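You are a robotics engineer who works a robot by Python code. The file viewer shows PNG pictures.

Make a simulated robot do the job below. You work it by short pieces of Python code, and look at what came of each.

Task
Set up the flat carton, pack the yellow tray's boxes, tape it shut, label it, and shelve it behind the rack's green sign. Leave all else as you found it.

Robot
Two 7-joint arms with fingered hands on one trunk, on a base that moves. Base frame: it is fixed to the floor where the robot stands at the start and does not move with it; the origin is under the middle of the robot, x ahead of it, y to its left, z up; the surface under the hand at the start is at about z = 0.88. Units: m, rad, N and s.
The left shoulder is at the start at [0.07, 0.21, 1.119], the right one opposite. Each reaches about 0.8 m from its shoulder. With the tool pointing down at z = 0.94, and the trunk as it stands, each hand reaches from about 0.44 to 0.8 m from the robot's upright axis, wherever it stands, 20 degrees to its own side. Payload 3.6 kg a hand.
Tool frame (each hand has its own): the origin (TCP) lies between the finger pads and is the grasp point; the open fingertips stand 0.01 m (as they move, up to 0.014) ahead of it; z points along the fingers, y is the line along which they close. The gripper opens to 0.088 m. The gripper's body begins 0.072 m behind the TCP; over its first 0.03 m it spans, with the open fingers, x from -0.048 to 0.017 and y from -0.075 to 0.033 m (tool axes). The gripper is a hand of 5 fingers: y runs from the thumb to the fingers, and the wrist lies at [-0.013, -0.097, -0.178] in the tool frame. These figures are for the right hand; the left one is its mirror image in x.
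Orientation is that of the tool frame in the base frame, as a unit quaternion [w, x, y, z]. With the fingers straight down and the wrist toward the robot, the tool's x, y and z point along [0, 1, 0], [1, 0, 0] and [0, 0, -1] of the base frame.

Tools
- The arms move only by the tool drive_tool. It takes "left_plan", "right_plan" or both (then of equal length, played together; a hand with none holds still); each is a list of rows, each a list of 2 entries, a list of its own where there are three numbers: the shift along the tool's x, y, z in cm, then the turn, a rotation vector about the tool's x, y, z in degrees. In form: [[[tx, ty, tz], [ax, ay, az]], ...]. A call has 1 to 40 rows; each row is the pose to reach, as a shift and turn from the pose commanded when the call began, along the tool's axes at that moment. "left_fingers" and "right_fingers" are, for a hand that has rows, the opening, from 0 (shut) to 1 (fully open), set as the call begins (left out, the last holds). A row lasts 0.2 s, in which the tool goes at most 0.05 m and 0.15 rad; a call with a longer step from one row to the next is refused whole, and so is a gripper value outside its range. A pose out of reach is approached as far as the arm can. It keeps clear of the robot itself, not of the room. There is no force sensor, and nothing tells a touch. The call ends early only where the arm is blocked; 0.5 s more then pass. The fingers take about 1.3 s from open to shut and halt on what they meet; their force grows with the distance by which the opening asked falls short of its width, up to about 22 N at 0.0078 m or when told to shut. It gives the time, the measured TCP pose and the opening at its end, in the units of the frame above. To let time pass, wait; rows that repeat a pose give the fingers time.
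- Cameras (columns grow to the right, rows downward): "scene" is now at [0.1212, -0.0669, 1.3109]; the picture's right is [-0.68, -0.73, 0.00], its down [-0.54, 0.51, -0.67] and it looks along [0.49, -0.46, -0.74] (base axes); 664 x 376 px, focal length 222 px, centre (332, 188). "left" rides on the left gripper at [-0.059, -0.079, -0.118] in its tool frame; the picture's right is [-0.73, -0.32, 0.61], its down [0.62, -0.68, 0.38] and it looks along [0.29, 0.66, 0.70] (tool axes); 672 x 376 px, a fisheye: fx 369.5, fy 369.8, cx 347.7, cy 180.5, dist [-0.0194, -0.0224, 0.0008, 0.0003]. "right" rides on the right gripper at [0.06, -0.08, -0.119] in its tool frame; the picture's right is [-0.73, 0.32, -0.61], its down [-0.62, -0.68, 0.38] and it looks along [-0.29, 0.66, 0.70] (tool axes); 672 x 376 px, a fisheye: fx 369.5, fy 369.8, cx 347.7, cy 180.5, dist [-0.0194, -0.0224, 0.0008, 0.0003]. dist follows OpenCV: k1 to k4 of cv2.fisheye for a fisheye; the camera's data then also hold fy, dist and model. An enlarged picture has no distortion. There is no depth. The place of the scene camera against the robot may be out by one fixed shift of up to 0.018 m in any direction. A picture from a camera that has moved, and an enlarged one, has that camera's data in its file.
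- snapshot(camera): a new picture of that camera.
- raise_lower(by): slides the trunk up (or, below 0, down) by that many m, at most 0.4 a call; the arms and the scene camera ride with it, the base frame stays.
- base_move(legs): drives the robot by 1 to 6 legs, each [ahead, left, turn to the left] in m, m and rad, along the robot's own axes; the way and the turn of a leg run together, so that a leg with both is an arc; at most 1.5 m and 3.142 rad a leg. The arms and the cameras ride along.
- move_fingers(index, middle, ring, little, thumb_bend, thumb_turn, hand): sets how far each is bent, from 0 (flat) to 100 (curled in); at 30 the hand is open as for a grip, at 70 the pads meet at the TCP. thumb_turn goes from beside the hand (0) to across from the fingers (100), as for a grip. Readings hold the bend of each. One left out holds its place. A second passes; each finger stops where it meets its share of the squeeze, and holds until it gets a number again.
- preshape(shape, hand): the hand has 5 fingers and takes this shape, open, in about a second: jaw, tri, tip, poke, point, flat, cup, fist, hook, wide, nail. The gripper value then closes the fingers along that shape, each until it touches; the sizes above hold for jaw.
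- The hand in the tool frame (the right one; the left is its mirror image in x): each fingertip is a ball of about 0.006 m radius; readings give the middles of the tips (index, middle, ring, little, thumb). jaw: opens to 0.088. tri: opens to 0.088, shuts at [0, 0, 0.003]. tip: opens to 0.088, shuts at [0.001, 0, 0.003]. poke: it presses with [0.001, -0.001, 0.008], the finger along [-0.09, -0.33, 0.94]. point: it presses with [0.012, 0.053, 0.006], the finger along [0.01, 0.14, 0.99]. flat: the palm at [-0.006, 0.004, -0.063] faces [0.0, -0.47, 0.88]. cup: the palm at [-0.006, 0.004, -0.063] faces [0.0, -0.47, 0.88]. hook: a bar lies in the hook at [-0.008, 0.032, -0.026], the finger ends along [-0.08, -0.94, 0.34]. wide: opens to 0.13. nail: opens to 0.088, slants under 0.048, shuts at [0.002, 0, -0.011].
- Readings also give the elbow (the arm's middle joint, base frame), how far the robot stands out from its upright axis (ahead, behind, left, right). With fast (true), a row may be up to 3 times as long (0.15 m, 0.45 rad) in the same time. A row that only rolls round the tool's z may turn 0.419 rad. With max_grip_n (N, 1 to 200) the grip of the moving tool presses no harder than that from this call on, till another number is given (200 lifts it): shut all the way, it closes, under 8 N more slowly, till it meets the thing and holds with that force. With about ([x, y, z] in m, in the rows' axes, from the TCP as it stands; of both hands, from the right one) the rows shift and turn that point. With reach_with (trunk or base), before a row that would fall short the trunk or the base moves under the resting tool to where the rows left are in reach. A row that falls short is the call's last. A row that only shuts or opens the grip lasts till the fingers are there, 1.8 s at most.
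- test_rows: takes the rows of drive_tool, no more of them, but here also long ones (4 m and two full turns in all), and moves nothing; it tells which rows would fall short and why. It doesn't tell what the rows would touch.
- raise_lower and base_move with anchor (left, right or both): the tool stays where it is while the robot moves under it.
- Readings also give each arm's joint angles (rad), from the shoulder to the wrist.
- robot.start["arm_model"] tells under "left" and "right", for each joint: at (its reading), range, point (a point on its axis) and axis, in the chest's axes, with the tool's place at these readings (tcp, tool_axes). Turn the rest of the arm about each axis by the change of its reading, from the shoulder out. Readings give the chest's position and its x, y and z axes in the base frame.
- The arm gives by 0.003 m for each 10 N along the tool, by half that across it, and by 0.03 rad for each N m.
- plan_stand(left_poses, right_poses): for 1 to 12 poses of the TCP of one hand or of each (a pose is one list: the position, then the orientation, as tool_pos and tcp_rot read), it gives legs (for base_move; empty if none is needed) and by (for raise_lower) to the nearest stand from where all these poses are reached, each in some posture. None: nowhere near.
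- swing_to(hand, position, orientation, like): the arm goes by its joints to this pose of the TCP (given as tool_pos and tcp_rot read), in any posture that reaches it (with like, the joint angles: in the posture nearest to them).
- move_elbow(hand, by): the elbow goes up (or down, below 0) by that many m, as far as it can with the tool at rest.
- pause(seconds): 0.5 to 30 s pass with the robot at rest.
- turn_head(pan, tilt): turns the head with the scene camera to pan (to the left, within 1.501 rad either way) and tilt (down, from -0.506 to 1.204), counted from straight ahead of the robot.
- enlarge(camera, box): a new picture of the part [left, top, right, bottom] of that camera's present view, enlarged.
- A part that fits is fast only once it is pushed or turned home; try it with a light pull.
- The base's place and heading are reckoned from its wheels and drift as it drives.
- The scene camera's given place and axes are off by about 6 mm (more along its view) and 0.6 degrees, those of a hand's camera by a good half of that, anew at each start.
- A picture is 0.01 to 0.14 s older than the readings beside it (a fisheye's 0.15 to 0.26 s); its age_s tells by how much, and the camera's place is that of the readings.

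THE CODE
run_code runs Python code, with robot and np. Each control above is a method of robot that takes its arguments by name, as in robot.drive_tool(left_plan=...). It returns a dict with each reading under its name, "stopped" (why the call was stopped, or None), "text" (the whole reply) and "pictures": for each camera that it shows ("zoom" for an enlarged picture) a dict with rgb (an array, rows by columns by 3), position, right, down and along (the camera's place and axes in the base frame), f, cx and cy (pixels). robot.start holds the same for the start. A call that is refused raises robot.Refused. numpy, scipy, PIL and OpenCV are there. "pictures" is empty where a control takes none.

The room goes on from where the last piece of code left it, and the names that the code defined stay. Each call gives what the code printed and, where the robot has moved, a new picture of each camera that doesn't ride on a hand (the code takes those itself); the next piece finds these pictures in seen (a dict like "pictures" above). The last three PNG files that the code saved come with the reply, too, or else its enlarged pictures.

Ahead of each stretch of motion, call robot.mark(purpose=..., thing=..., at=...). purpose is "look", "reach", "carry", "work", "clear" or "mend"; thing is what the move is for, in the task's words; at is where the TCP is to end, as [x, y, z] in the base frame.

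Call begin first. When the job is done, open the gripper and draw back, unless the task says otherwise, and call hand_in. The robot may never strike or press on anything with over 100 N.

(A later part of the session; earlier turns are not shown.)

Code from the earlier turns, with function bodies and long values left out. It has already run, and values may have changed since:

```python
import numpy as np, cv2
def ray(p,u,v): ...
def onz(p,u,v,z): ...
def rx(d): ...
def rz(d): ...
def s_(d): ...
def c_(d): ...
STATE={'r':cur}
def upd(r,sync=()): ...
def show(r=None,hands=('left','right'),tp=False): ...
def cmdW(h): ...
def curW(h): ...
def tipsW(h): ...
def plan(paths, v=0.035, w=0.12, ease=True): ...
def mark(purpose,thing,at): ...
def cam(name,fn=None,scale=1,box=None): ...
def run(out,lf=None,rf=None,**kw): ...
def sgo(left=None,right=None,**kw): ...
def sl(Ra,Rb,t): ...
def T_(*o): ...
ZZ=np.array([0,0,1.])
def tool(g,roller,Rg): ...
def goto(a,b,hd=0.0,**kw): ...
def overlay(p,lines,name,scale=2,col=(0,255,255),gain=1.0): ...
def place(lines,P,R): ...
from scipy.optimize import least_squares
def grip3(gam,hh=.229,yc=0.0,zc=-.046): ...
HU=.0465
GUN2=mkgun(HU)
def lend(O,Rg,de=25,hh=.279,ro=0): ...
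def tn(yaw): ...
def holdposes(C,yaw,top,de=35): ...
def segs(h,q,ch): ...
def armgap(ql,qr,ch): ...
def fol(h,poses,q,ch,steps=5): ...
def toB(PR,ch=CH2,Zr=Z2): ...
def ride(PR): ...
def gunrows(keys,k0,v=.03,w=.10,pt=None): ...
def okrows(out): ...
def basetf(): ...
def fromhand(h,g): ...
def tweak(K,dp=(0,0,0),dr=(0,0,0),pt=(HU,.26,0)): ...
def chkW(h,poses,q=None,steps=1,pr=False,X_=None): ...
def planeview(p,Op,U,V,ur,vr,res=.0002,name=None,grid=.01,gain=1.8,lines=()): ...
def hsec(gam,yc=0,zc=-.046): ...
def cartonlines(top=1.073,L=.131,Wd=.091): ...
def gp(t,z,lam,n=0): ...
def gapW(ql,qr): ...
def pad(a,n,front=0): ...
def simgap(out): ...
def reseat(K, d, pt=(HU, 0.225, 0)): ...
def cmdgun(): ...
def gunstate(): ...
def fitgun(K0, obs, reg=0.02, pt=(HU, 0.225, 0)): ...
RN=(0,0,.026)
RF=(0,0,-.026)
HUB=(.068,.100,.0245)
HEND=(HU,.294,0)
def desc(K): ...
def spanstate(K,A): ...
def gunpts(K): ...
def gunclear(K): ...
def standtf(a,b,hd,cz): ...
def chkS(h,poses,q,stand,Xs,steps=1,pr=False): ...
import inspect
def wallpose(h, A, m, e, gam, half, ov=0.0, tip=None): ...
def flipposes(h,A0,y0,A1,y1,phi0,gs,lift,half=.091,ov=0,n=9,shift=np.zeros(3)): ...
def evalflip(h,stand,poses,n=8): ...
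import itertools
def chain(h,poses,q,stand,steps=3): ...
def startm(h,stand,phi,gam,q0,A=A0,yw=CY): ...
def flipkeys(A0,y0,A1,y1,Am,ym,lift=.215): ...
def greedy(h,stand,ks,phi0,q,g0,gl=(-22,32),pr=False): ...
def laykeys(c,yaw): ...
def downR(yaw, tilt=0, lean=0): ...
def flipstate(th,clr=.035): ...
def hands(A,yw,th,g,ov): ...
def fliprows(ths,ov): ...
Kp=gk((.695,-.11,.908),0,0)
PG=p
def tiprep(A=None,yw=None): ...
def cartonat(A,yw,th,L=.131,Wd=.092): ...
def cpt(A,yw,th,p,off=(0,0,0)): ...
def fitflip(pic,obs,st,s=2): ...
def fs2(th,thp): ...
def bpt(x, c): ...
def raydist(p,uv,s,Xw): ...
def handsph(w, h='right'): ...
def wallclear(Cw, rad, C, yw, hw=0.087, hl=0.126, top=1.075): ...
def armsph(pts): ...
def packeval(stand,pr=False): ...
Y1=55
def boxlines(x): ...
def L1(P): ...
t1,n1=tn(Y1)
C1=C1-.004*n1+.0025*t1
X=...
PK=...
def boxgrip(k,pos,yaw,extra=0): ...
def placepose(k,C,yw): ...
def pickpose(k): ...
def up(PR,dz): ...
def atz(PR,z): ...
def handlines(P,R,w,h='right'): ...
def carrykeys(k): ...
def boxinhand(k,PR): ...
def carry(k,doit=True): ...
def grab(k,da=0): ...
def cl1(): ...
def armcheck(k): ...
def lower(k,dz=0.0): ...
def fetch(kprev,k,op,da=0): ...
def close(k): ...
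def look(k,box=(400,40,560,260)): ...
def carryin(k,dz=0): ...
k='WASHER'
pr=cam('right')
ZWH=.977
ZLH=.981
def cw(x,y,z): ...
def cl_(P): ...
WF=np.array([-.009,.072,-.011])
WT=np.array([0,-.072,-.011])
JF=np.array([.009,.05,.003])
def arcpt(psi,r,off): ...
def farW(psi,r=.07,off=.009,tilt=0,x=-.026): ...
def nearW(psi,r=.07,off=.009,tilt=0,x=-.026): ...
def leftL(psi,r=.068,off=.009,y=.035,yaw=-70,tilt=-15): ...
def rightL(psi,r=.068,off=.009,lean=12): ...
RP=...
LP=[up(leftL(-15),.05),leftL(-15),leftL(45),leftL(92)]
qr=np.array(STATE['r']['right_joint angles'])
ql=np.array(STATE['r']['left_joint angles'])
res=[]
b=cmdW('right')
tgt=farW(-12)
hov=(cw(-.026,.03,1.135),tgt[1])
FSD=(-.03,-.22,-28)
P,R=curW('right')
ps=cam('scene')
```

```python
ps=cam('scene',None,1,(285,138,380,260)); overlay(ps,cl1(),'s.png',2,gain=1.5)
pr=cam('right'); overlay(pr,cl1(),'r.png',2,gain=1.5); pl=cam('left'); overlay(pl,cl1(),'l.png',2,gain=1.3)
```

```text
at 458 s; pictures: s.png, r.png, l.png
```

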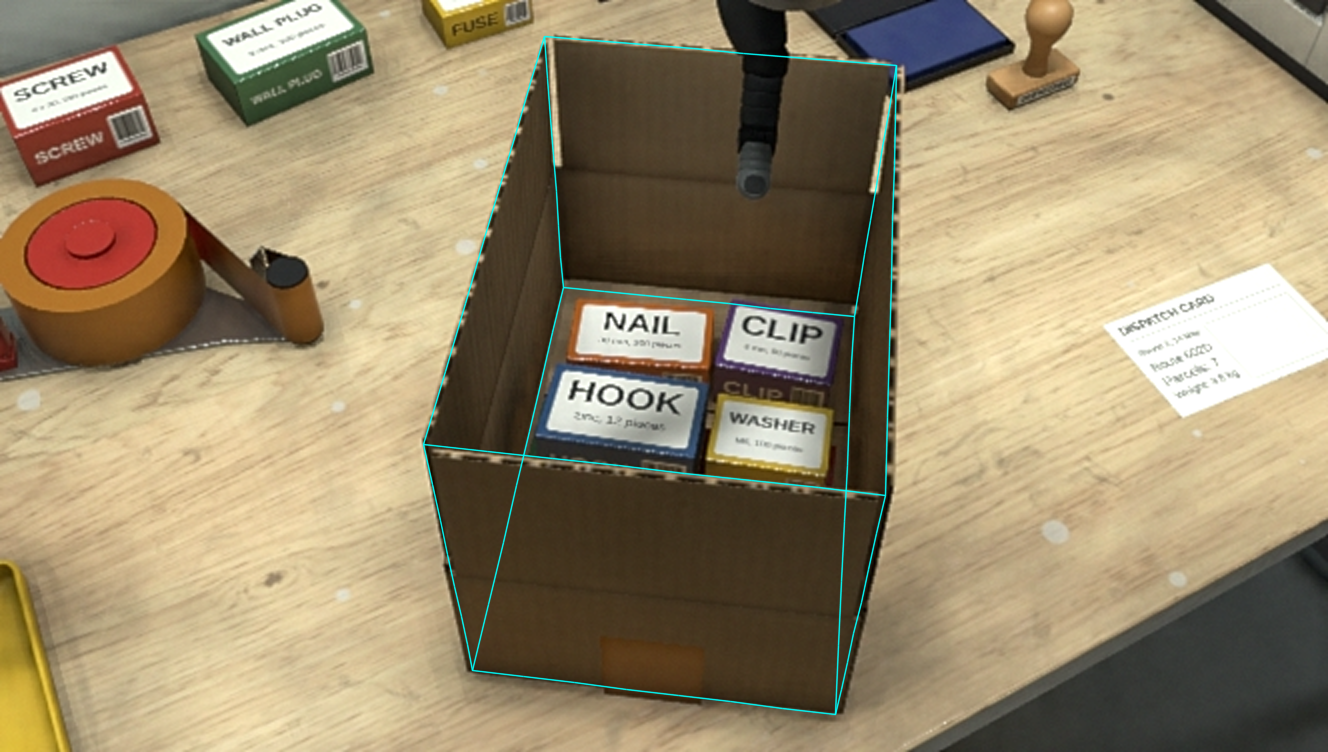

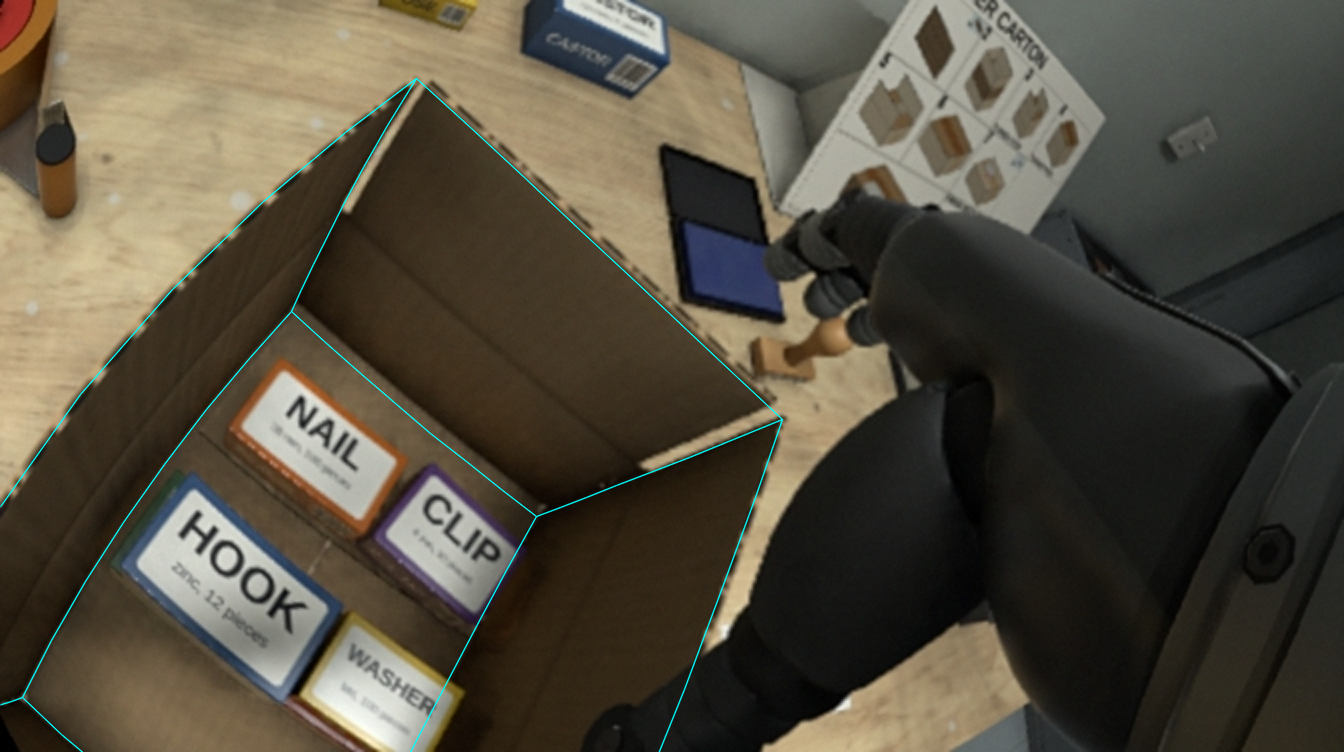

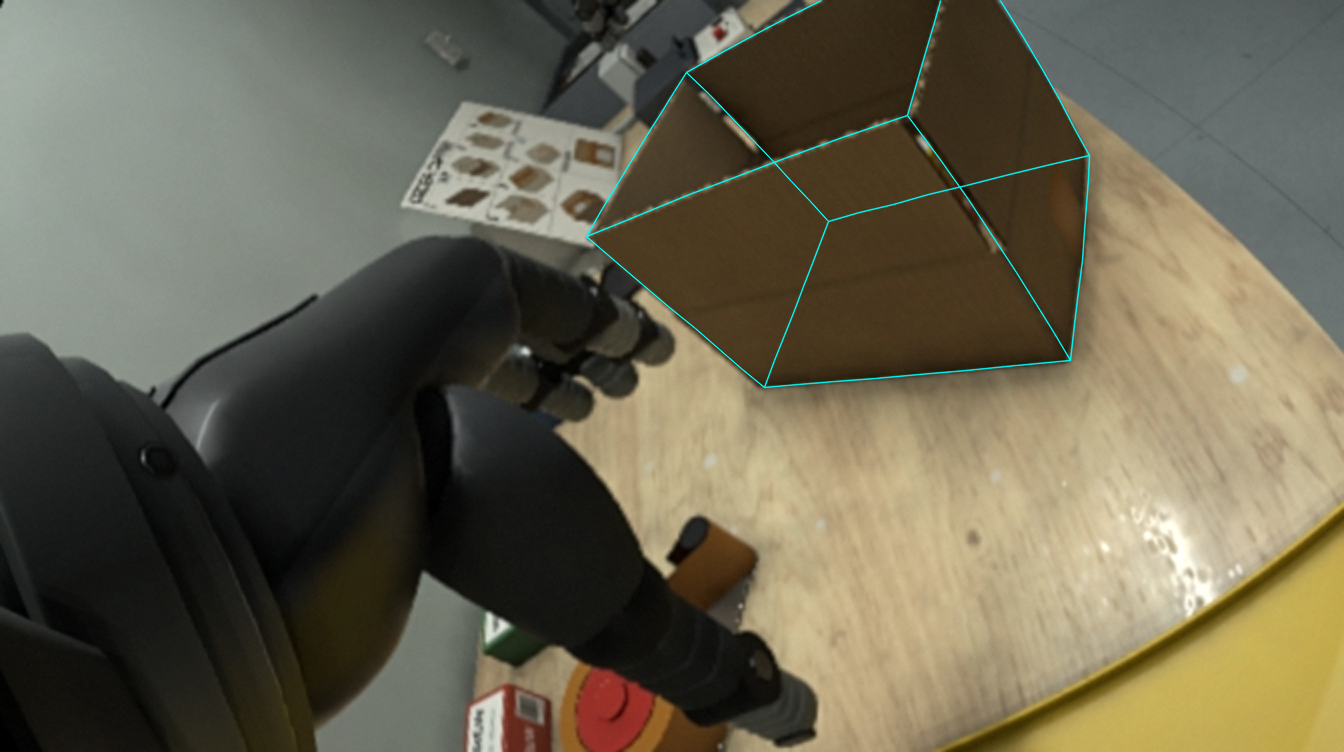

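```python
C1=C1-.001*n1; ZWH=.979; ZLH=.983; WF=np.array([-.009,.071,-.012]); WT=np.array([0,-.071,-.013])
ks=[up(farW(-24,.078,tilt=8),.045),farW(-24,.078,tilt=10),farW(5,.078,tilt=12),farW(30,.075,tilt=14),farW(55,.072,tilt=14),farW(80,.070,tilt=14),farW(100,.070,tilt=15),farW(117,.070,tilt=16)]
out=plan({'right':ks},[.03,.02,.022,.022,.022,.022,.018,.012],.1); print(len(out['right']),chkW('right',out['right'],X_=X*[1,1,0])[0])
assert okrows(out)
mark('work','carton flaps',ks[-1][0]); run(out); show(hands=('right',)); print([cl_(t).round(3).tolist() for t in tipsW('right')])
pr=cam('right'); overlay(pr,cl1(),'r.png',1.5,gain=1.6); ps=cam('scene',None,1,(285,138,380,260)); overlay(ps,cl1(),'s.png',1.5,gain=1.5)
```

```text
15 0.24
t 463.2 stopped None base [-0.0424, -0.2245, -0.546] chest [-0.0272 -0.2248  1.3291]
right W [ 0.441  -0.5161  0.9639] err mm [0.2 1.  0.6] deg [-0.3 -0.3  0.2] w 0.129 bend [13.0, 16.0, 12.0, 0.0, 0.0, 100.0] q [1.492, 0.246, -2.009, 1.381, 1.152, -1.082, 1.463] elb [ 0.18 -0.63  1.29]
[[-0.019, 0.062, 0.956], [-0.034, 0.061, 0.954], [-0.047, 0.064, 0.959], [-0.063, 0.064, 0.98], [-0.023, -0.073, 0.996]]
at 464 s; pictures: scene, r.png, s.png
```

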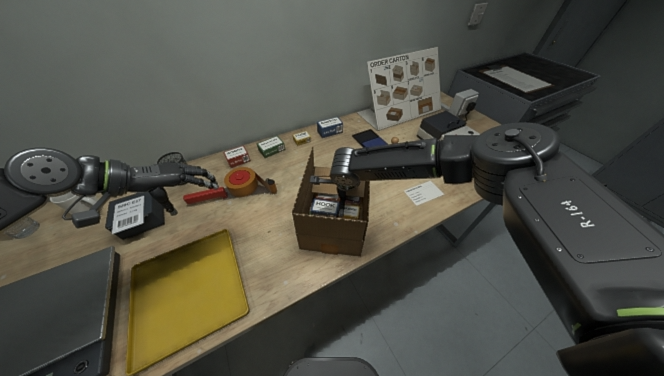

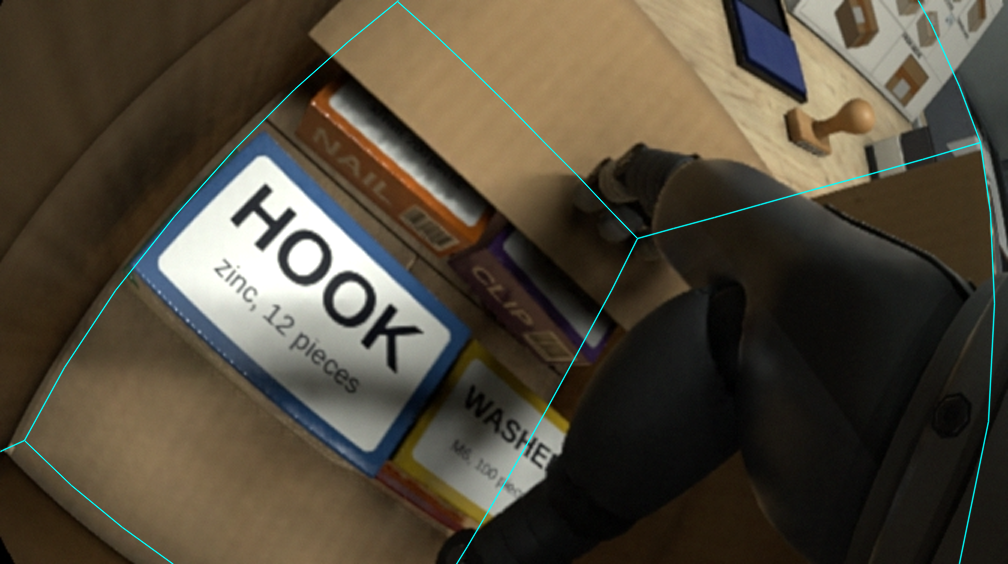

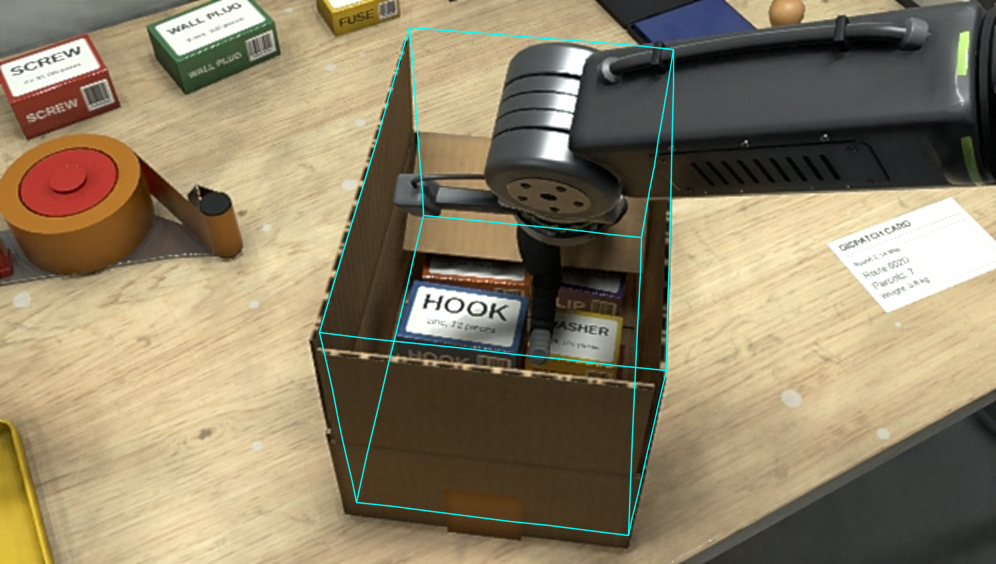

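```python
def refitC(p,s,uvL,uvR,hl=.1305):
    global C1,Y1,t1,n1
    a=onz(p,uvL[0]/s,uvL[1]/s,.882); b=onz(p,uvR[0]/s,uvR[1]/s,.882); d=a-b; yw=np.degrees(np.arctan2(d[1],d[0])); t,nn=tn(yw); C=((a+b)/2-t*hl)*[1,1,0]
    print('width',np.linalg.norm(d).round(4),'yaw',round(yw,2),'shift',cl_(C).round(4)); C1,Y1=C,yw; t1,n1=t,nn
refitC(ps,1.5,(346,513),(629,548))
b=cmdW('right'); tg=nearW(-24,.076,tilt=-6)
ks=[(b[0]+[0,0,.05]-t1*.006,sl(b[1],tg[1],.15)),(atz(b,1.115)[0],sl(b[1],tg[1],.55)),atz(tg,1.112),tg]
out=plan({'right':ks},[.025,.035,.035,.025],.1); print(len(out['right']),chkW('right',out['right'],X_=X*[1,1,0])[0])
print([cl_(P+R@WT).round(3).tolist() for P,R in out['right']])
assert okrows(out)
mark('reach','carton flaps',tg[0]); run(out); show(hands=('right',)); print([cl_(t).round(3).tolist() for t in tipsW('right')])
pl=cam('left',None,1,(270,0,570,220)); overlay(pl,cl1(),'l.png',1.3,gain=1.6); ps=cam('scene',None,1,(285,138,380,260)); overlay(ps,cl1(),'s.png',1.5,gain=1.5)
pr=cam('right'); overlay(pr,cl1(),'r.png',1.5,gain=1.6)
```

```text
width 0.1855 yaw 54.98 shift [ 0.0015 -0.0081  0.    ]
12 0.17
[[-0.026, -0.063, 1.006], [-0.026, -0.06, 1.028], [-0.026, -0.061, 1.056], [-0.026, -0.064, 1.096], [-0.026, -0.067, 1.128], [-0.026, -0.078, 1.131], [-0.026, -0.121, 1.126], [-0.026, -0.163, 1.12], [-0.026, -0.169, 1.113], [-0.026, -0.169, 1.092], [-0.026, -0.169, 1.061], [-0.026, -0.169, 1.045]]
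t 469.8 stopped None base [-0.0424, -0.2246, -0.546] chest [-0.0276 -0.2247  1.331 ]
right W [ 0.359  -0.4602  1.0396] err mm [-2.7  0.3  0.3] deg [ 0.1 -0.  -0. ] w 0.1292 bend [13.0, 15.0, 12.0, 0.0, 0.0, 100.0] q [1.854, 0.159, -2.276, 2.079, 0.82, -1.319, 2.279] elb [ 0.19 -0.61  1.4 ]
[[-0.021, -0.031, 1.059], [-0.036, -0.03, 1.058], [-0.049, -0.03, 1.062], [-0.064, -0.037, 1.081], [-0.027, -0.172, 1.045]]
at 471 s; pictures: scene, l.png, s.png, r.png
```

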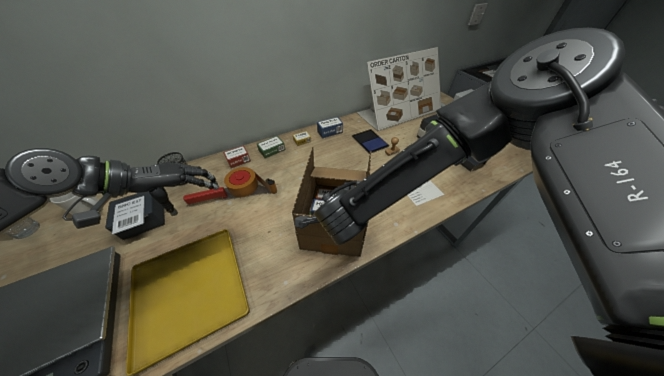

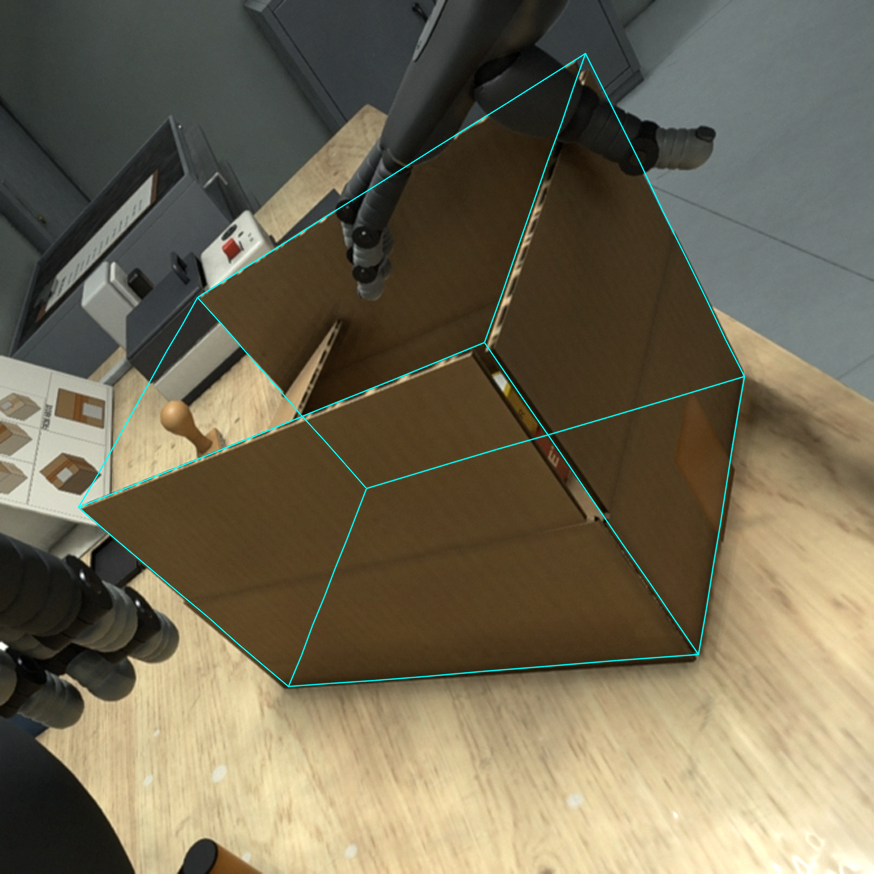

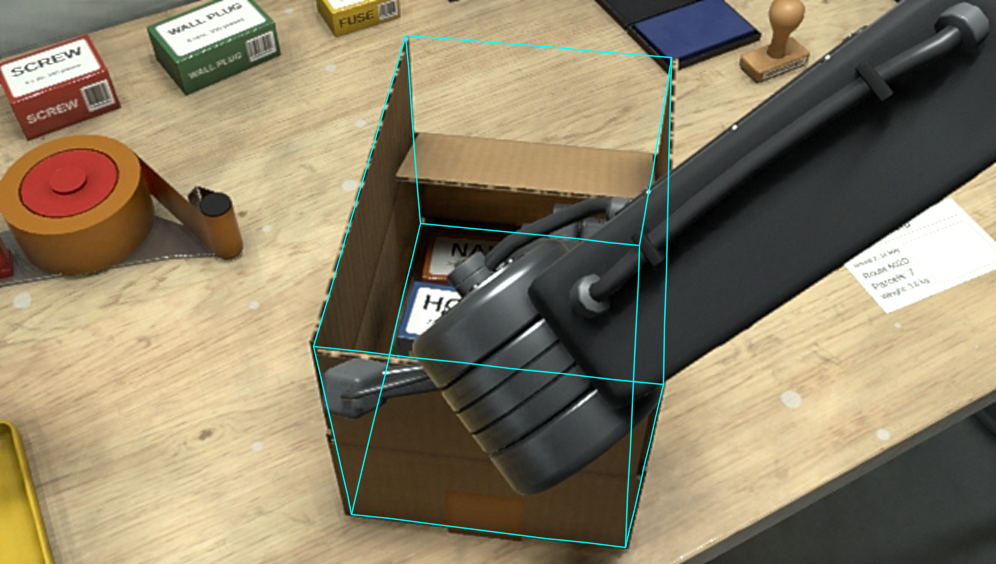

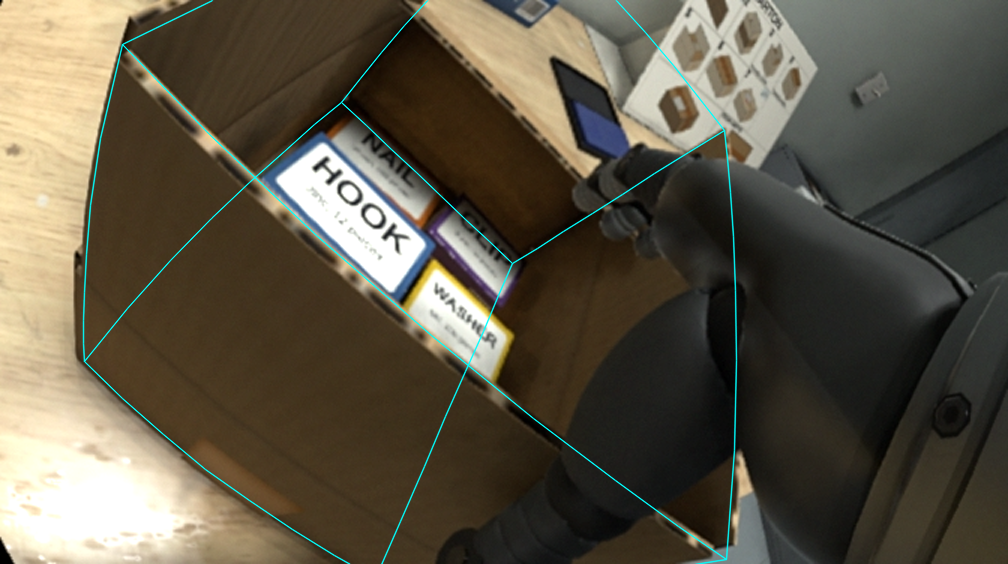

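```python
o,d=ray(ps,398/1.5,178/1.5); s=(cw(.086,0,0)-o)@n1/(d@n1); print('far tip',cl_(o+s*d).round(3))
def thumbat(y,z,tilt): R=downR(Y1-90,tilt,-3); return cw(-.027,y,z)-R@WT,R
ks=[nearW(-5,.074,off=.018,tilt=-8),nearW(20,.072,off=.018,tilt=-10),nearW(45,.070,off=.015,tilt=-12),thumbat(-.070,ZWH+.040,-11),thumbat(-.068,ZWH+.018,-4),thumbat(-.068,.9835,0)]
out=plan({'right':ks},[.02,.02,.02,.02,.016,.01],.1); print(len(out['right']),chkW('right',out['right'],X_=X*[1,1,0])[0])
print([cl_(P+R@WF).round(3).tolist() for P,R in out['right']])
assert okrows(out)
mark('work','carton flaps',ks[-1][0]); run(out); show(hands=('right',)); print([cl_(t).round(3).tolist() for t in tipsW('right')])
ps=cam('scene',None,1,(285,138,380,260)); overlay(ps,cl1(),'s.png',1.5,gain=1.5)
pr=cam('right'); overlay(pr,cl1(),'r.png',1.5,gain=1.6)
pl=cam('left',None,1,(270,0,570,220)); overlay(pl,cl1(),'l.png',1.3,gain=1.6)
```

```text
far tip [0.086 0.058 1.007]
11 0.16
[[-0.034, -0.02, 1.067], [-0.034, -0.002, 1.074], [-0.034, 0.016, 1.077], [-0.034, 0.034, 1.074], [-0.034, 0.05, 1.067], [-0.034, 0.066, 1.052], [-0.035, 0.071, 1.035], [-0.035, 0.073, 1.015], [-0.036, 0.074, 0.999], [-0.036, 0.074, 0.987], [-0.036, 0.074, 0.983]]
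t 476.0 stopped None base [-0.0423, -0.2246, -0.546] chest [-0.0277 -0.2269  1.3319]
right W [ 0.4449 -0.5219  0.9728] err mm [ 2.  -2.7  2.3] deg [0.2 0.  0. ] w 0.1293 bend [13.0, 15.0, 12.0, 0.0, 0.0, 100.0] q [1.58, 0.236, -2.175, 1.567, 0.831, -1.068, 1.841] elb [ 0.18 -0.63  1.32]
[[-0.023, 0.077, 0.985], [-0.038, 0.078, 0.984], [-0.051, 0.077, 0.987], [-0.066, 0.072, 1.007], [-0.028, -0.065, 0.987]]
at 477 s; pictures: scene, s.png, r.png, l.png
```

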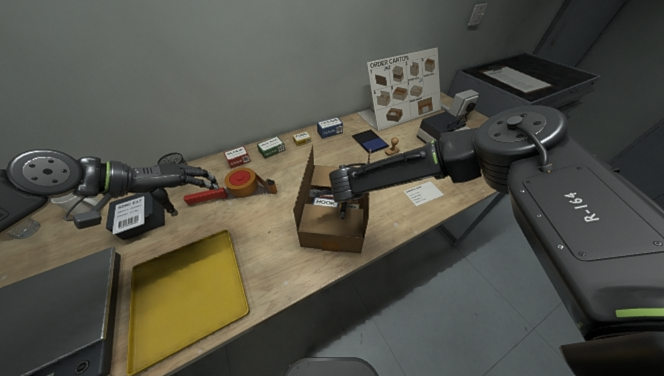

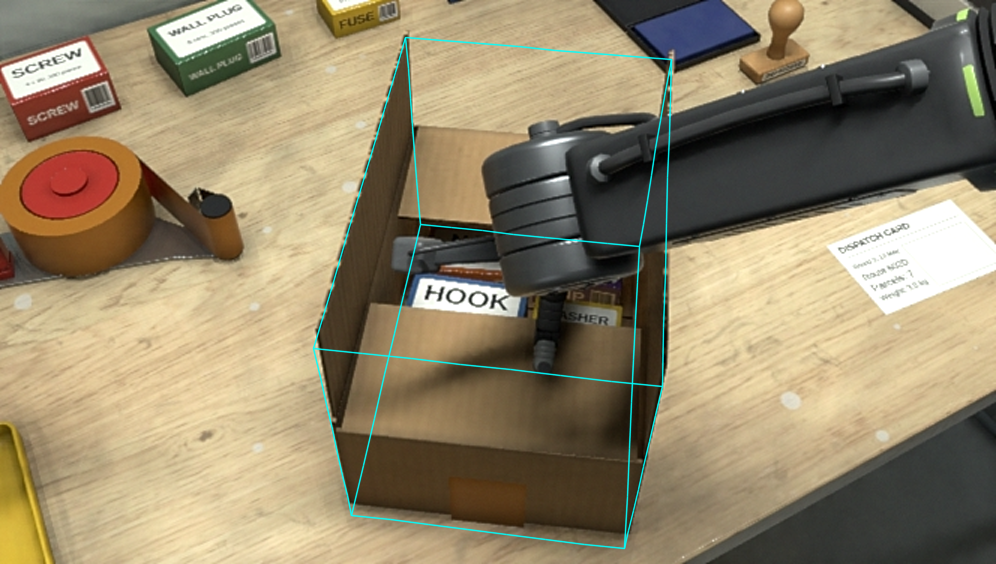

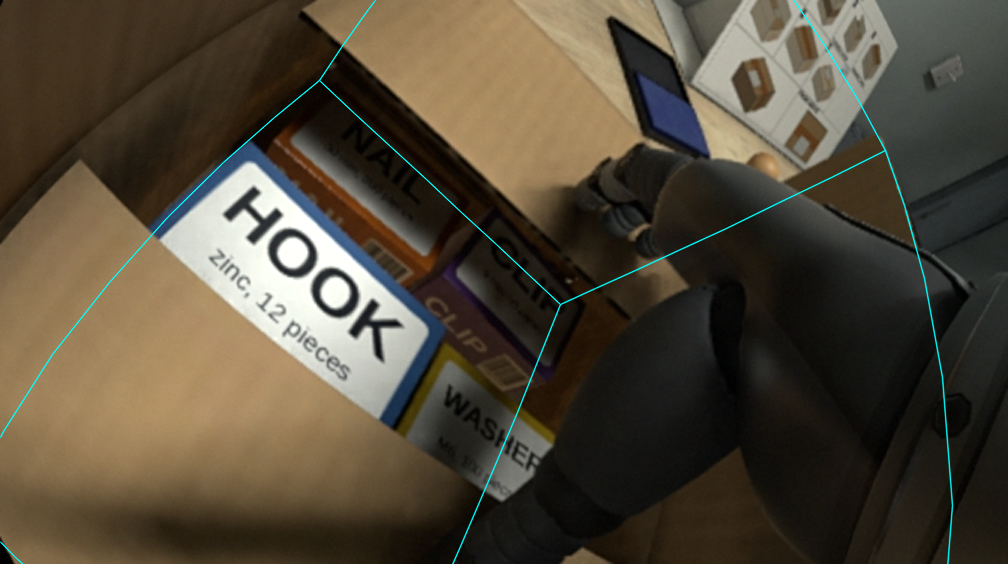

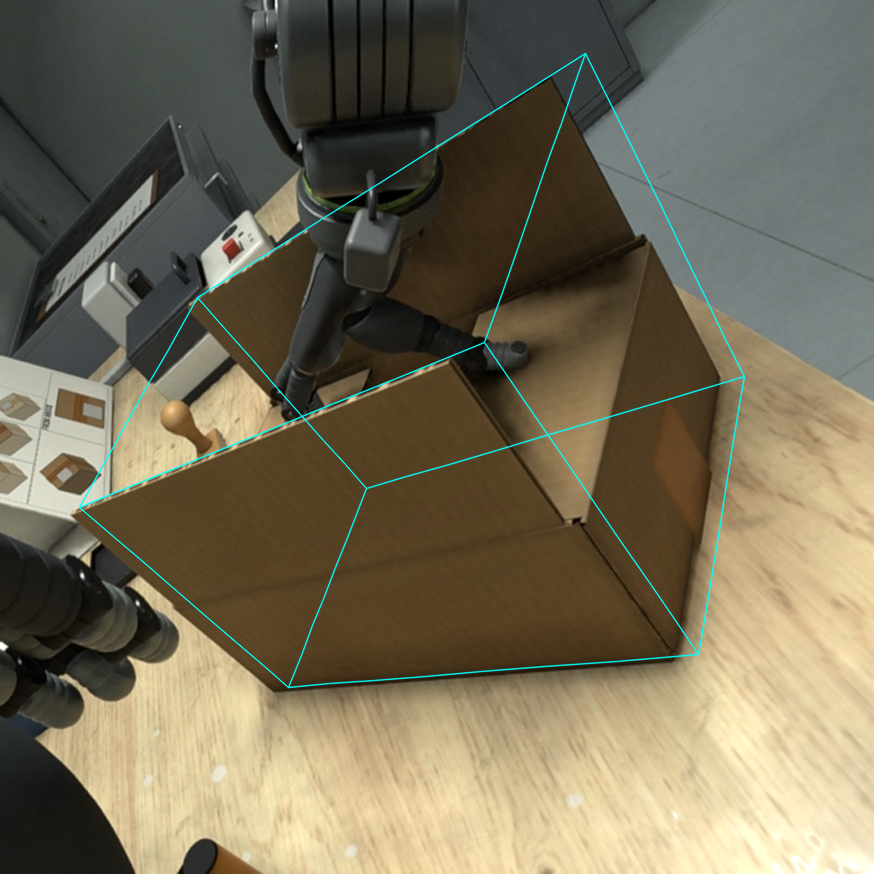

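```python
refitC(ps,1.5,(352,503),(629,536))
for a,b in[((372,305),(80,160)),((399,216),(302,12))]:
    Xx,e=T_((ps,1.5,a),(pr,1.5,b)); print(cl_(Xx).round(4),np.round(e,4))
for a,b in[((336,428),(587,523)),((641,459),(650,242)),((407,34),(74,514))]:
    Xx,e=T_((ps,1.5,a),(pl,1.3,b)); print(cl_(Xx).round(4),np.round(e,4))
LK=[up(leftL(-30,.072),.03),leftL(-20,.072),leftL(5,.072,off=.011),leftL(30,.070,off=.011),leftL(55,.068,off=.010),leftL(78,.066),leftL(95,.064)]
out=plan({'left':LK},[.04,.025,.02,.02,.02,.02,.012],.12); n=len(out['left']); print(n,chkW('left',out['left'],X_=X*[1,1,0])[0])
print(simgap({'left':out['left'],'right':[cmdW('right')]*n}))
Cs,rad=handsph(.088,'left'); Cr,rr=handsph(.13); Pr_,Rr_=cmdW('right'); Wr=Pr_+Cr@Rr_.T
print([round(float((np.linalg.norm((P+Cs@R.T)[:,None]-Wr[None],axis=2)-rad[:,None]-rr[None]).min()),3) for P,R in out['left']])
print([cl_(P+R@np.array([0,-.05,0])).round(3).tolist() for P,R in out['left'][-6:]],okrows(out))
```

```text
width 0.1835 yaw 55.2 shift [-0.0003  0.0091  0.    ]
[ 0.0887 -0.0395  0.9818] [0.0008 0.0008]
[0.0847 0.0369 0.9832] [0.0001 0.0001]
[ 0.0915 -0.1303  0.9784] [0.0004 0.0004]
[-0.0888 -0.1277  0.9781] [0.0003 0.0003]
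[0.0904 0.128  1.0704] [0.0005 0.0005]
18 0.34
[0.213, 0.184, 0.162, 0.145, 0.133, 0.124, 0.118, 0.109, 0.098, 0.085, 0.073, 0.062, 0.053, 0.047, 0.043, 0.039, 0.037, 0.037]
[0.174, 0.15, 0.134, 0.124, 0.12, 0.117, 0.116, 0.115, 0.106, 0.091, 0.075, 0.059, 0.045, 0.032, 0.022, 0.021, 0.025, 0.027]
[[0.138, -0.007, 1.017], [0.127, -0.007, 1.005], [0.118, -0.007, 0.99], [0.115, -0.007, 0.977], [0.114, -0.007, 0.967], [0.114, -0.007, 0.963]] True
at 480 s; pictures: scene
```

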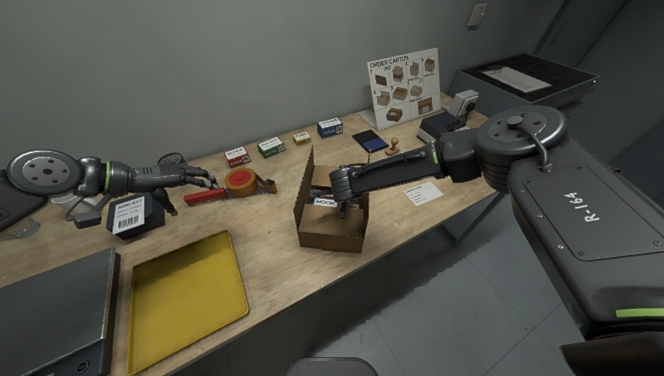

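```python
LK[-1]=leftL(97,.064)
out=plan({'left':LK},[.04,.025,.02,.02,.02,.02,.012],.12); n=len(out['left']); b=cmdW('right')
out['right']=[up(b,-.003*min(1,(i+1)/3)) for i in range(n)]
mark('work','carton flaps',LK[-1][0]); run(out); show(); print([cl_(t).round(3).tolist() for t in tipsW('left')])
ps=cam('scene',None,1,(270,138,380,260)); overlay(ps,cl1(),'s.png',2,gain=1.5)
pr=cam('right'); overlay(pr,cl1(),'r.png',1.5,gain=1.6)
```

```text
t 483.9 stopped None base [-0.0424, -0.2246, -0.546] chest [-0.0292 -0.2261  1.3303]
left W [ 0.508  -0.4505  0.9785] err mm [-2.7 -0.8  4.4] deg [-0.9  0.  -0. ] w 0.0853 bend [31.0, 29.0, 30.0, 31.0, 30.0, 97.0] q [0.794, 0.403, -0.817, 1.169, 1.562, -1.028, -1.082] elb [ 0.37 -0.09  1.14]
right W [ 0.4422 -0.5224  0.9704] err mm [-0.7 -3.3  2.9] deg [ 0.2 -0.1  0.2] w 0.1291 bend [13.0, 15.0, 12.0, 0.0, 0.0, 100.0] q [1.574, 0.237, -2.176, 1.571, 0.817, -1.07, 1.848] elb [ 0.18 -0.63  1.32]
[[0.018, 0.02, 0.991], [0.022, 0.034, 0.99], [0.028, 0.048, 0.993], [0.039, 0.056, 1.008], [0.112, -0.008, 0.964]]
at 484 s; pictures: scene, s.png, r.png
```

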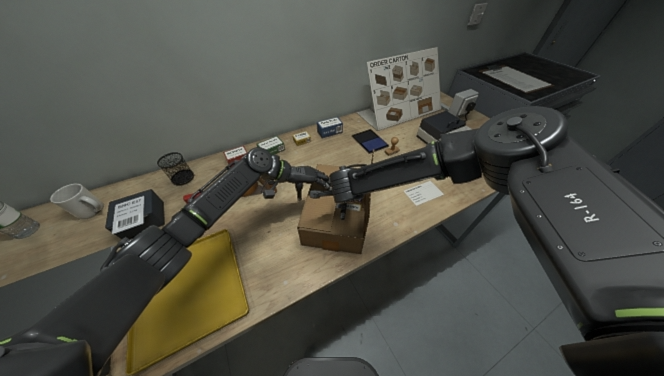

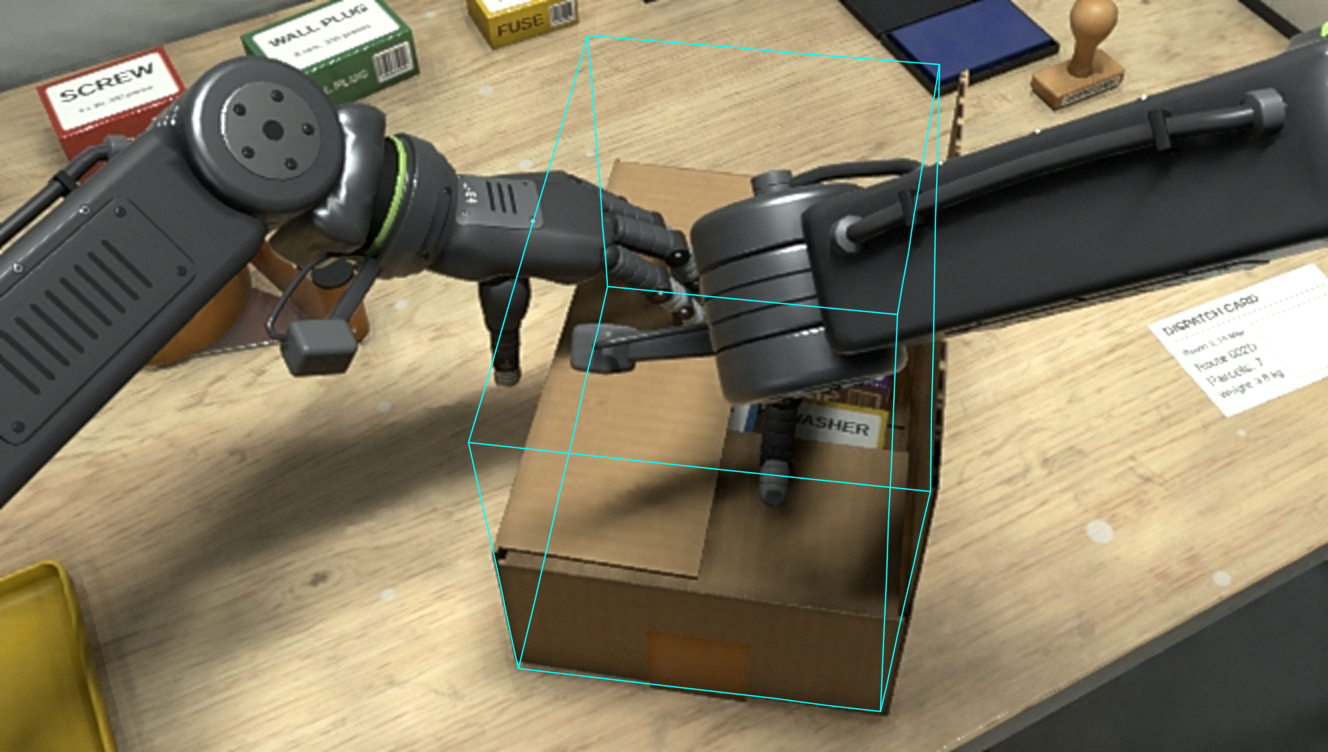

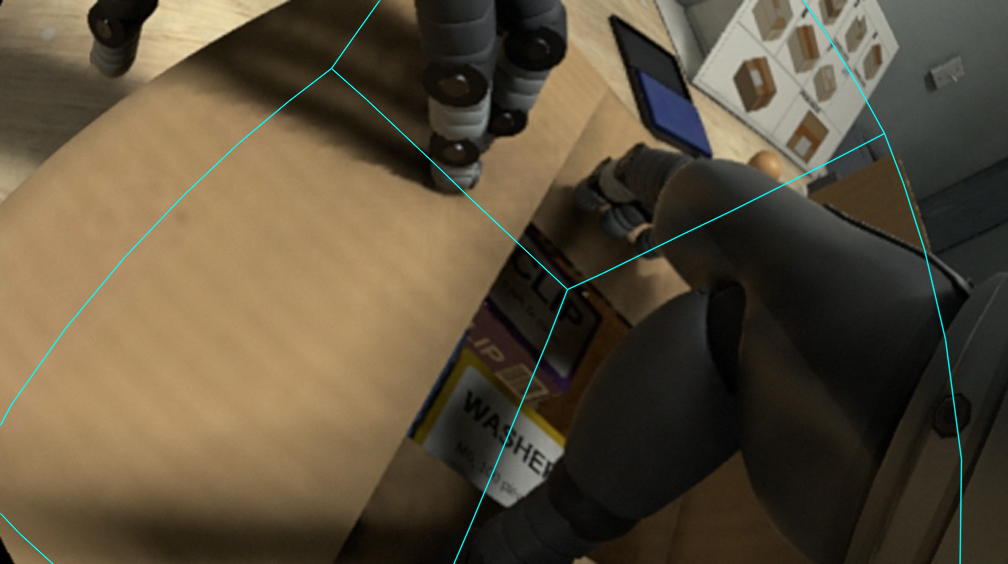

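```python
Y1=Y1-.7; t1,n1=tn(Y1); C1=C1-.003*n1
b=cmdW('right'); s0=rightL(-22,.072,off=.011,lean=14)
ks=[(b[0]+[0,0,.03],b[1]),(atz(b,1.095)[0]-n1*.006,sl(b[1],s0[1],.3)),atz(s0,1.092),s0,rightL(5,.072,off=.013,lean=14),rightL(30,.070,off=.012,lean=13),rightL(55,.067,off=.010,lean=10),rightL(78,.063,lean=6),rightL(94,.060,lean=2)]
out=plan({'right':ks},[.02,.035,.035,.025,.02,.02,.02,.02,.012],.12); n=len(out['right']); print(n,chkW('right',out['right'],X_=X*[1,1,0])[0])
print(simgap({'left':[cmdW('left')]*n,'right':out['right']}))
Pl_,Rl_=curW('left'); Wl=Pl_+Cs@Rl_.T
print([round(float((np.linalg.norm((P+Cr@R.T)[:,None]-Wl[None],axis=2)-rr[:,None]-rad[None]).min()),3) for P,R in out['right']])
print([cl_(P+R@np.array([-.023,.071,-.0136])).round(3).tolist() for P,R in out['right']])
assert okrows(out)
mark('work','carton flaps',ks[-1][0]); run(out); show(); print([cl_(t).round(3).tolist() for t in tipsW('right')])
ps=cam('scene',None,1,(270,138,380,260)); overlay(ps,cl1(),'s.png',2,gain=1.5)
pr=cam('right'); overlay(pr,cl1(),'r.png',1.5,gain=1.6)
```

```text
18 0.29
[0.037, 0.04, 0.055, 0.082, 0.097, 0.13, 0.171, 0.179, 0.167, 0.162, 0.146, 0.126, 0.106, 0.085, 0.067, 0.054, 0.05, 0.049]
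[0.027, 0.034, 0.046, 0.073, 0.087, 0.115, 0.151, 0.156, 0.142, 0.137, 0.123, 0.104, 0.085, 0.067, 0.052, 0.045, 0.04, 0.037]
[[-0.046, 0.065, 0.991], [-0.046, 0.065, 1.013], [-0.047, 0.065, 1.052], [-0.05, 0.065, 1.094], [-0.056, 0.065, 1.107], [-0.096, 0.068, 1.105], [-0.142, 0.07, 1.102], [-0.153, 0.071, 1.094], [-0.153, 0.071, 1.061], [-0.153, 0.071, 1.042], [-0.135, 0.071, 1.05], [-0.113, 0.071, 1.051], [-0.093, 0.071, 1.047], [-0.076, 0.071, 1.038], [-0.064, 0.071, 1.023], [-0.056, 0.071, 1.005], [-0.056, 0.071, 0.993], [-0.056, 0.071, 0.989]]
t 488.2 stopped None base [-0.0423, -0.2245, -0.546] chest [-0.0286 -0.2264  1.329 ]
left W [ 0.5081 -0.4521  0.9778] err mm [-2.6 -2.4  3.7] deg [-1.1 -0.1 -0.1] w 0.0858 bend [30.0, 29.0, 30.0, 31.0, 30.0, 97.0] q [0.796, 0.401, -0.817, 1.169, 1.564, -1.028, -1.082] elb [ 0.37 -0.09  1.14]
right W [ 0.4427 -0.5302  0.9798] err mm [-0.6 -1.3  3.1] deg [-0.3 -0.3 -0.1] w 0.1295 bend [14.0, 14.0, 12.0, 0.0, 0.0, 100.0] q [1.566, 0.321, -2.129, 1.623, 0.761, -1.04, 1.876] elb [ 0.16 -0.65  1.31]
[[-0.026, 0.07, 0.993], [-0.043, 0.073, 0.992], [-0.057, 0.071, 0.993], [-0.074, 0.066, 1.012], [-0.033, -0.071, 0.992]]
at 488 s; pictures: scene, s.png, r.png
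```

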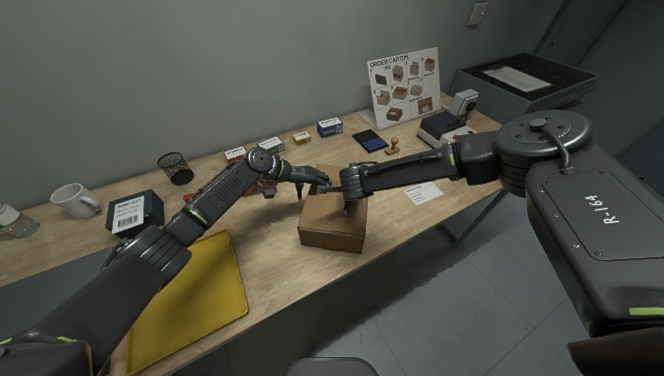

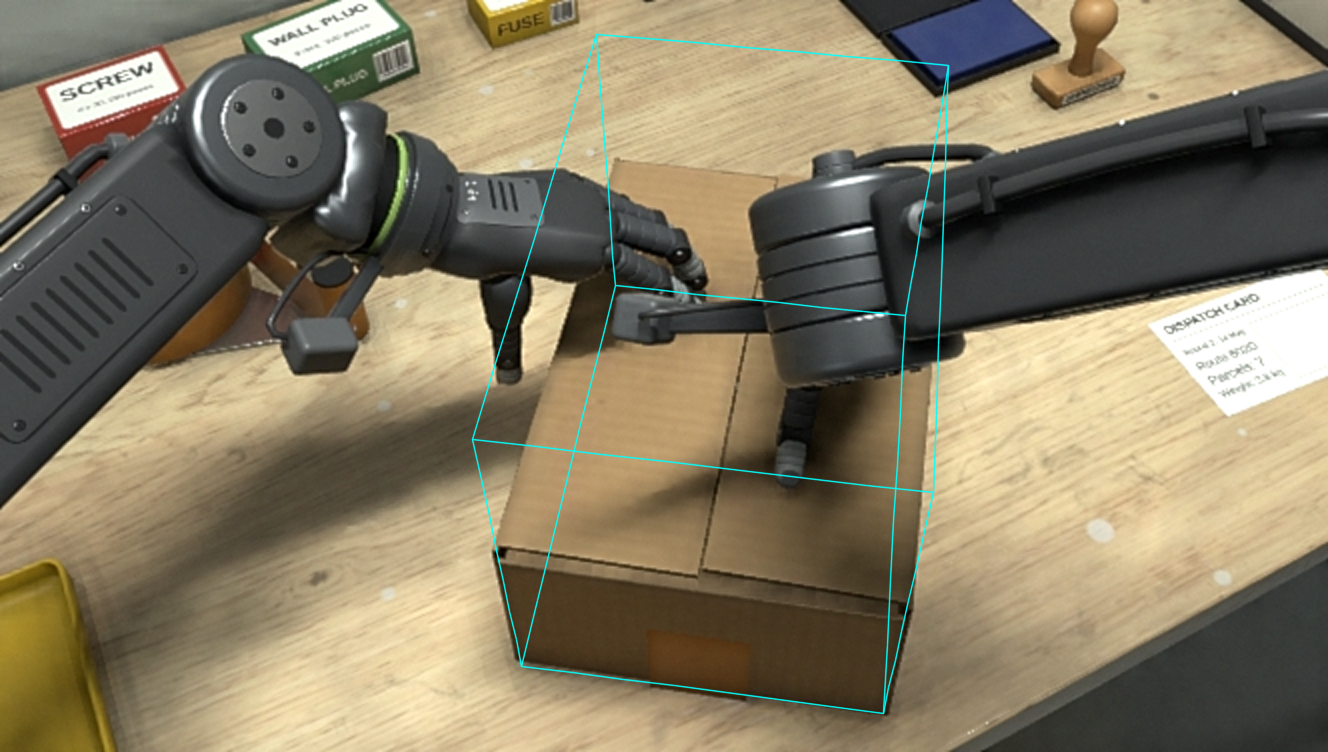

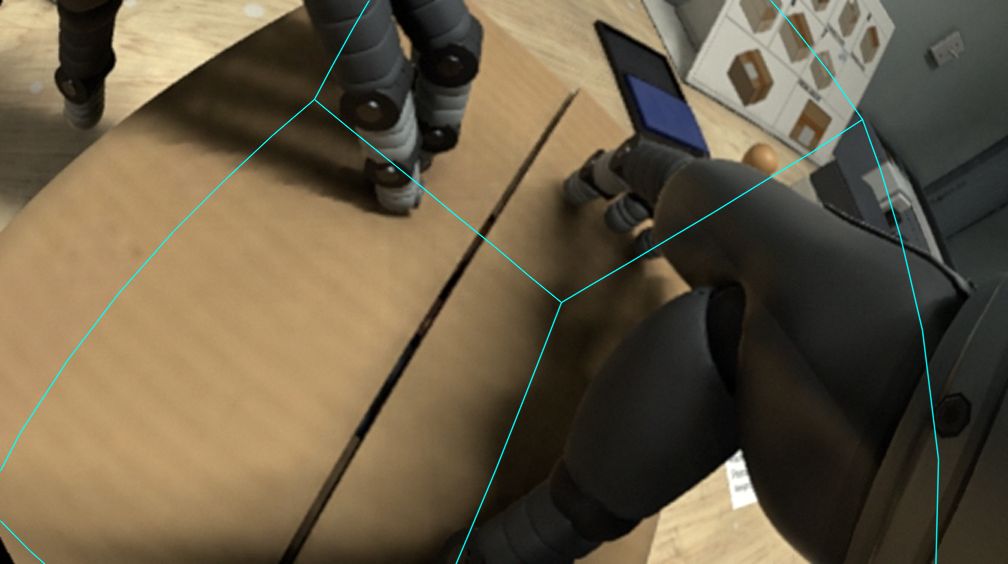

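```python
refitC(ps,2,(520,662),(888,714))
RN,RF,HUB,HEND
print(RN,RF,HUB,HEND)
def fitflat(p,s,obs,K0):
    def g(x):
        K=(np.array([x[0],x[1],.908]),rz(x[2])); return np.concatenate([raydist(p,uv,s,K[0]+K[1]@np.array(G)) for uv,G in obs])
    r=least_squares(g,[K0[0][0],K0[0][1],0]); print(r.x.round(4),np.abs(r.fun).max().round(1)); return np.array([r.x[0],r.x[1],.908]),rz(r.x[2])
Kg=fitflat(PG,2,[((1092,243),(0,0,.026)),((746,268),(.068,.1,.028)),((153,630),(HU,.294,.016))],Kp)
overlay(PG,place(GUN2,*Kg),'s.png',1.5)
def liftgun(K,pitch):
    piv=np.array([0,-.013,-.028]); R=K[1]@rx(pitch); return K[0]+K[1]@piv-R@piv,R
G3=grip3(25,.228,.002,-.045)
def xflaps(rise=.069):
    return np.array([cw(sg*(.092-.06*f),y,.985+rise*f) for y in np.linspace(-.13,.13,9) for sg in(-1,1) for f in(0,.5,1)]+[cw(sg*.092,y,.93) for y in np.linspace(-.13,.13,9) for sg in(-1,1)])
X=xflaps(); K17=liftgun(Kg,17)
qr=np.array([.9,.35,-1.25,1.,.2,-.25,1.1]); ql=np.array(STATE['r']['left_joint angles']); res=[]
LP=[lend(*Kg,40,.277),lend(*K17,40,.277)]; RP=[up(tool(G3,*K17),.06),tool(G3,*K17)]
for stand in itertools.product([.02,.07],[-.12,-.05,.02],[-12,-2,8],[1.235,1.33]):
    res.append((chkS('right',RP,qr,stand,X,steps=6)[:2],chkS('left',LP,ql,stand,X,steps=8)[0],stand))
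res.sort(key=lambda r:-min(r[0][0],r[1],r[0][1]*6)); print(*res[:12],sep='\n')
```

```text
width 0.1831 yaw 53.84 shift [-0.0024  0.0013  0.    ]
(0, 0, 0.026) (0, 0, -0.026) (0.068, 0.1, 0.0245) (0.0465, 0.294, 0)
[ 0.6613 -0.3395 -7.1575] 3.2
((0.56, 0.092), 0.6, (0.07, 0.02, -12, 1.33))
((0.53, 0.091), 0.61, (0.02, 0.02, -12, 1.235))
((0.4, 0.077), 0.75, (0.07, -0.05, -12, 1.33))
((0.36, 0.074), 0.75, (0.02, -0.05, -12, 1.235))
((0.61, 0.038), 0.76, (0.07, 0.02, -12, 1.235))
((0.17, 0.079), 0.78, (0.07, -0.12, -12, 1.33))
((0.53, 0.022), 0.54, (0.07, 0.02, -2, 1.235))
((0.53, 0.021), 0.77, (0.07, -0.05, -12, 1.235))
((0.09, 0.076), 0.77, (0.02, -0.12, -12, 1.235))
((0.35, 0.013), 0.82, (0.07, -0.12, -12, 1.235))
((0.42, 0.003), 0.72, (0.07, -0.05, -2, 1.235))
((0.34, 0.001), 0.29, (0.07, -0.05, 8, 1.235))
at 488 s; pictures: s.png
```

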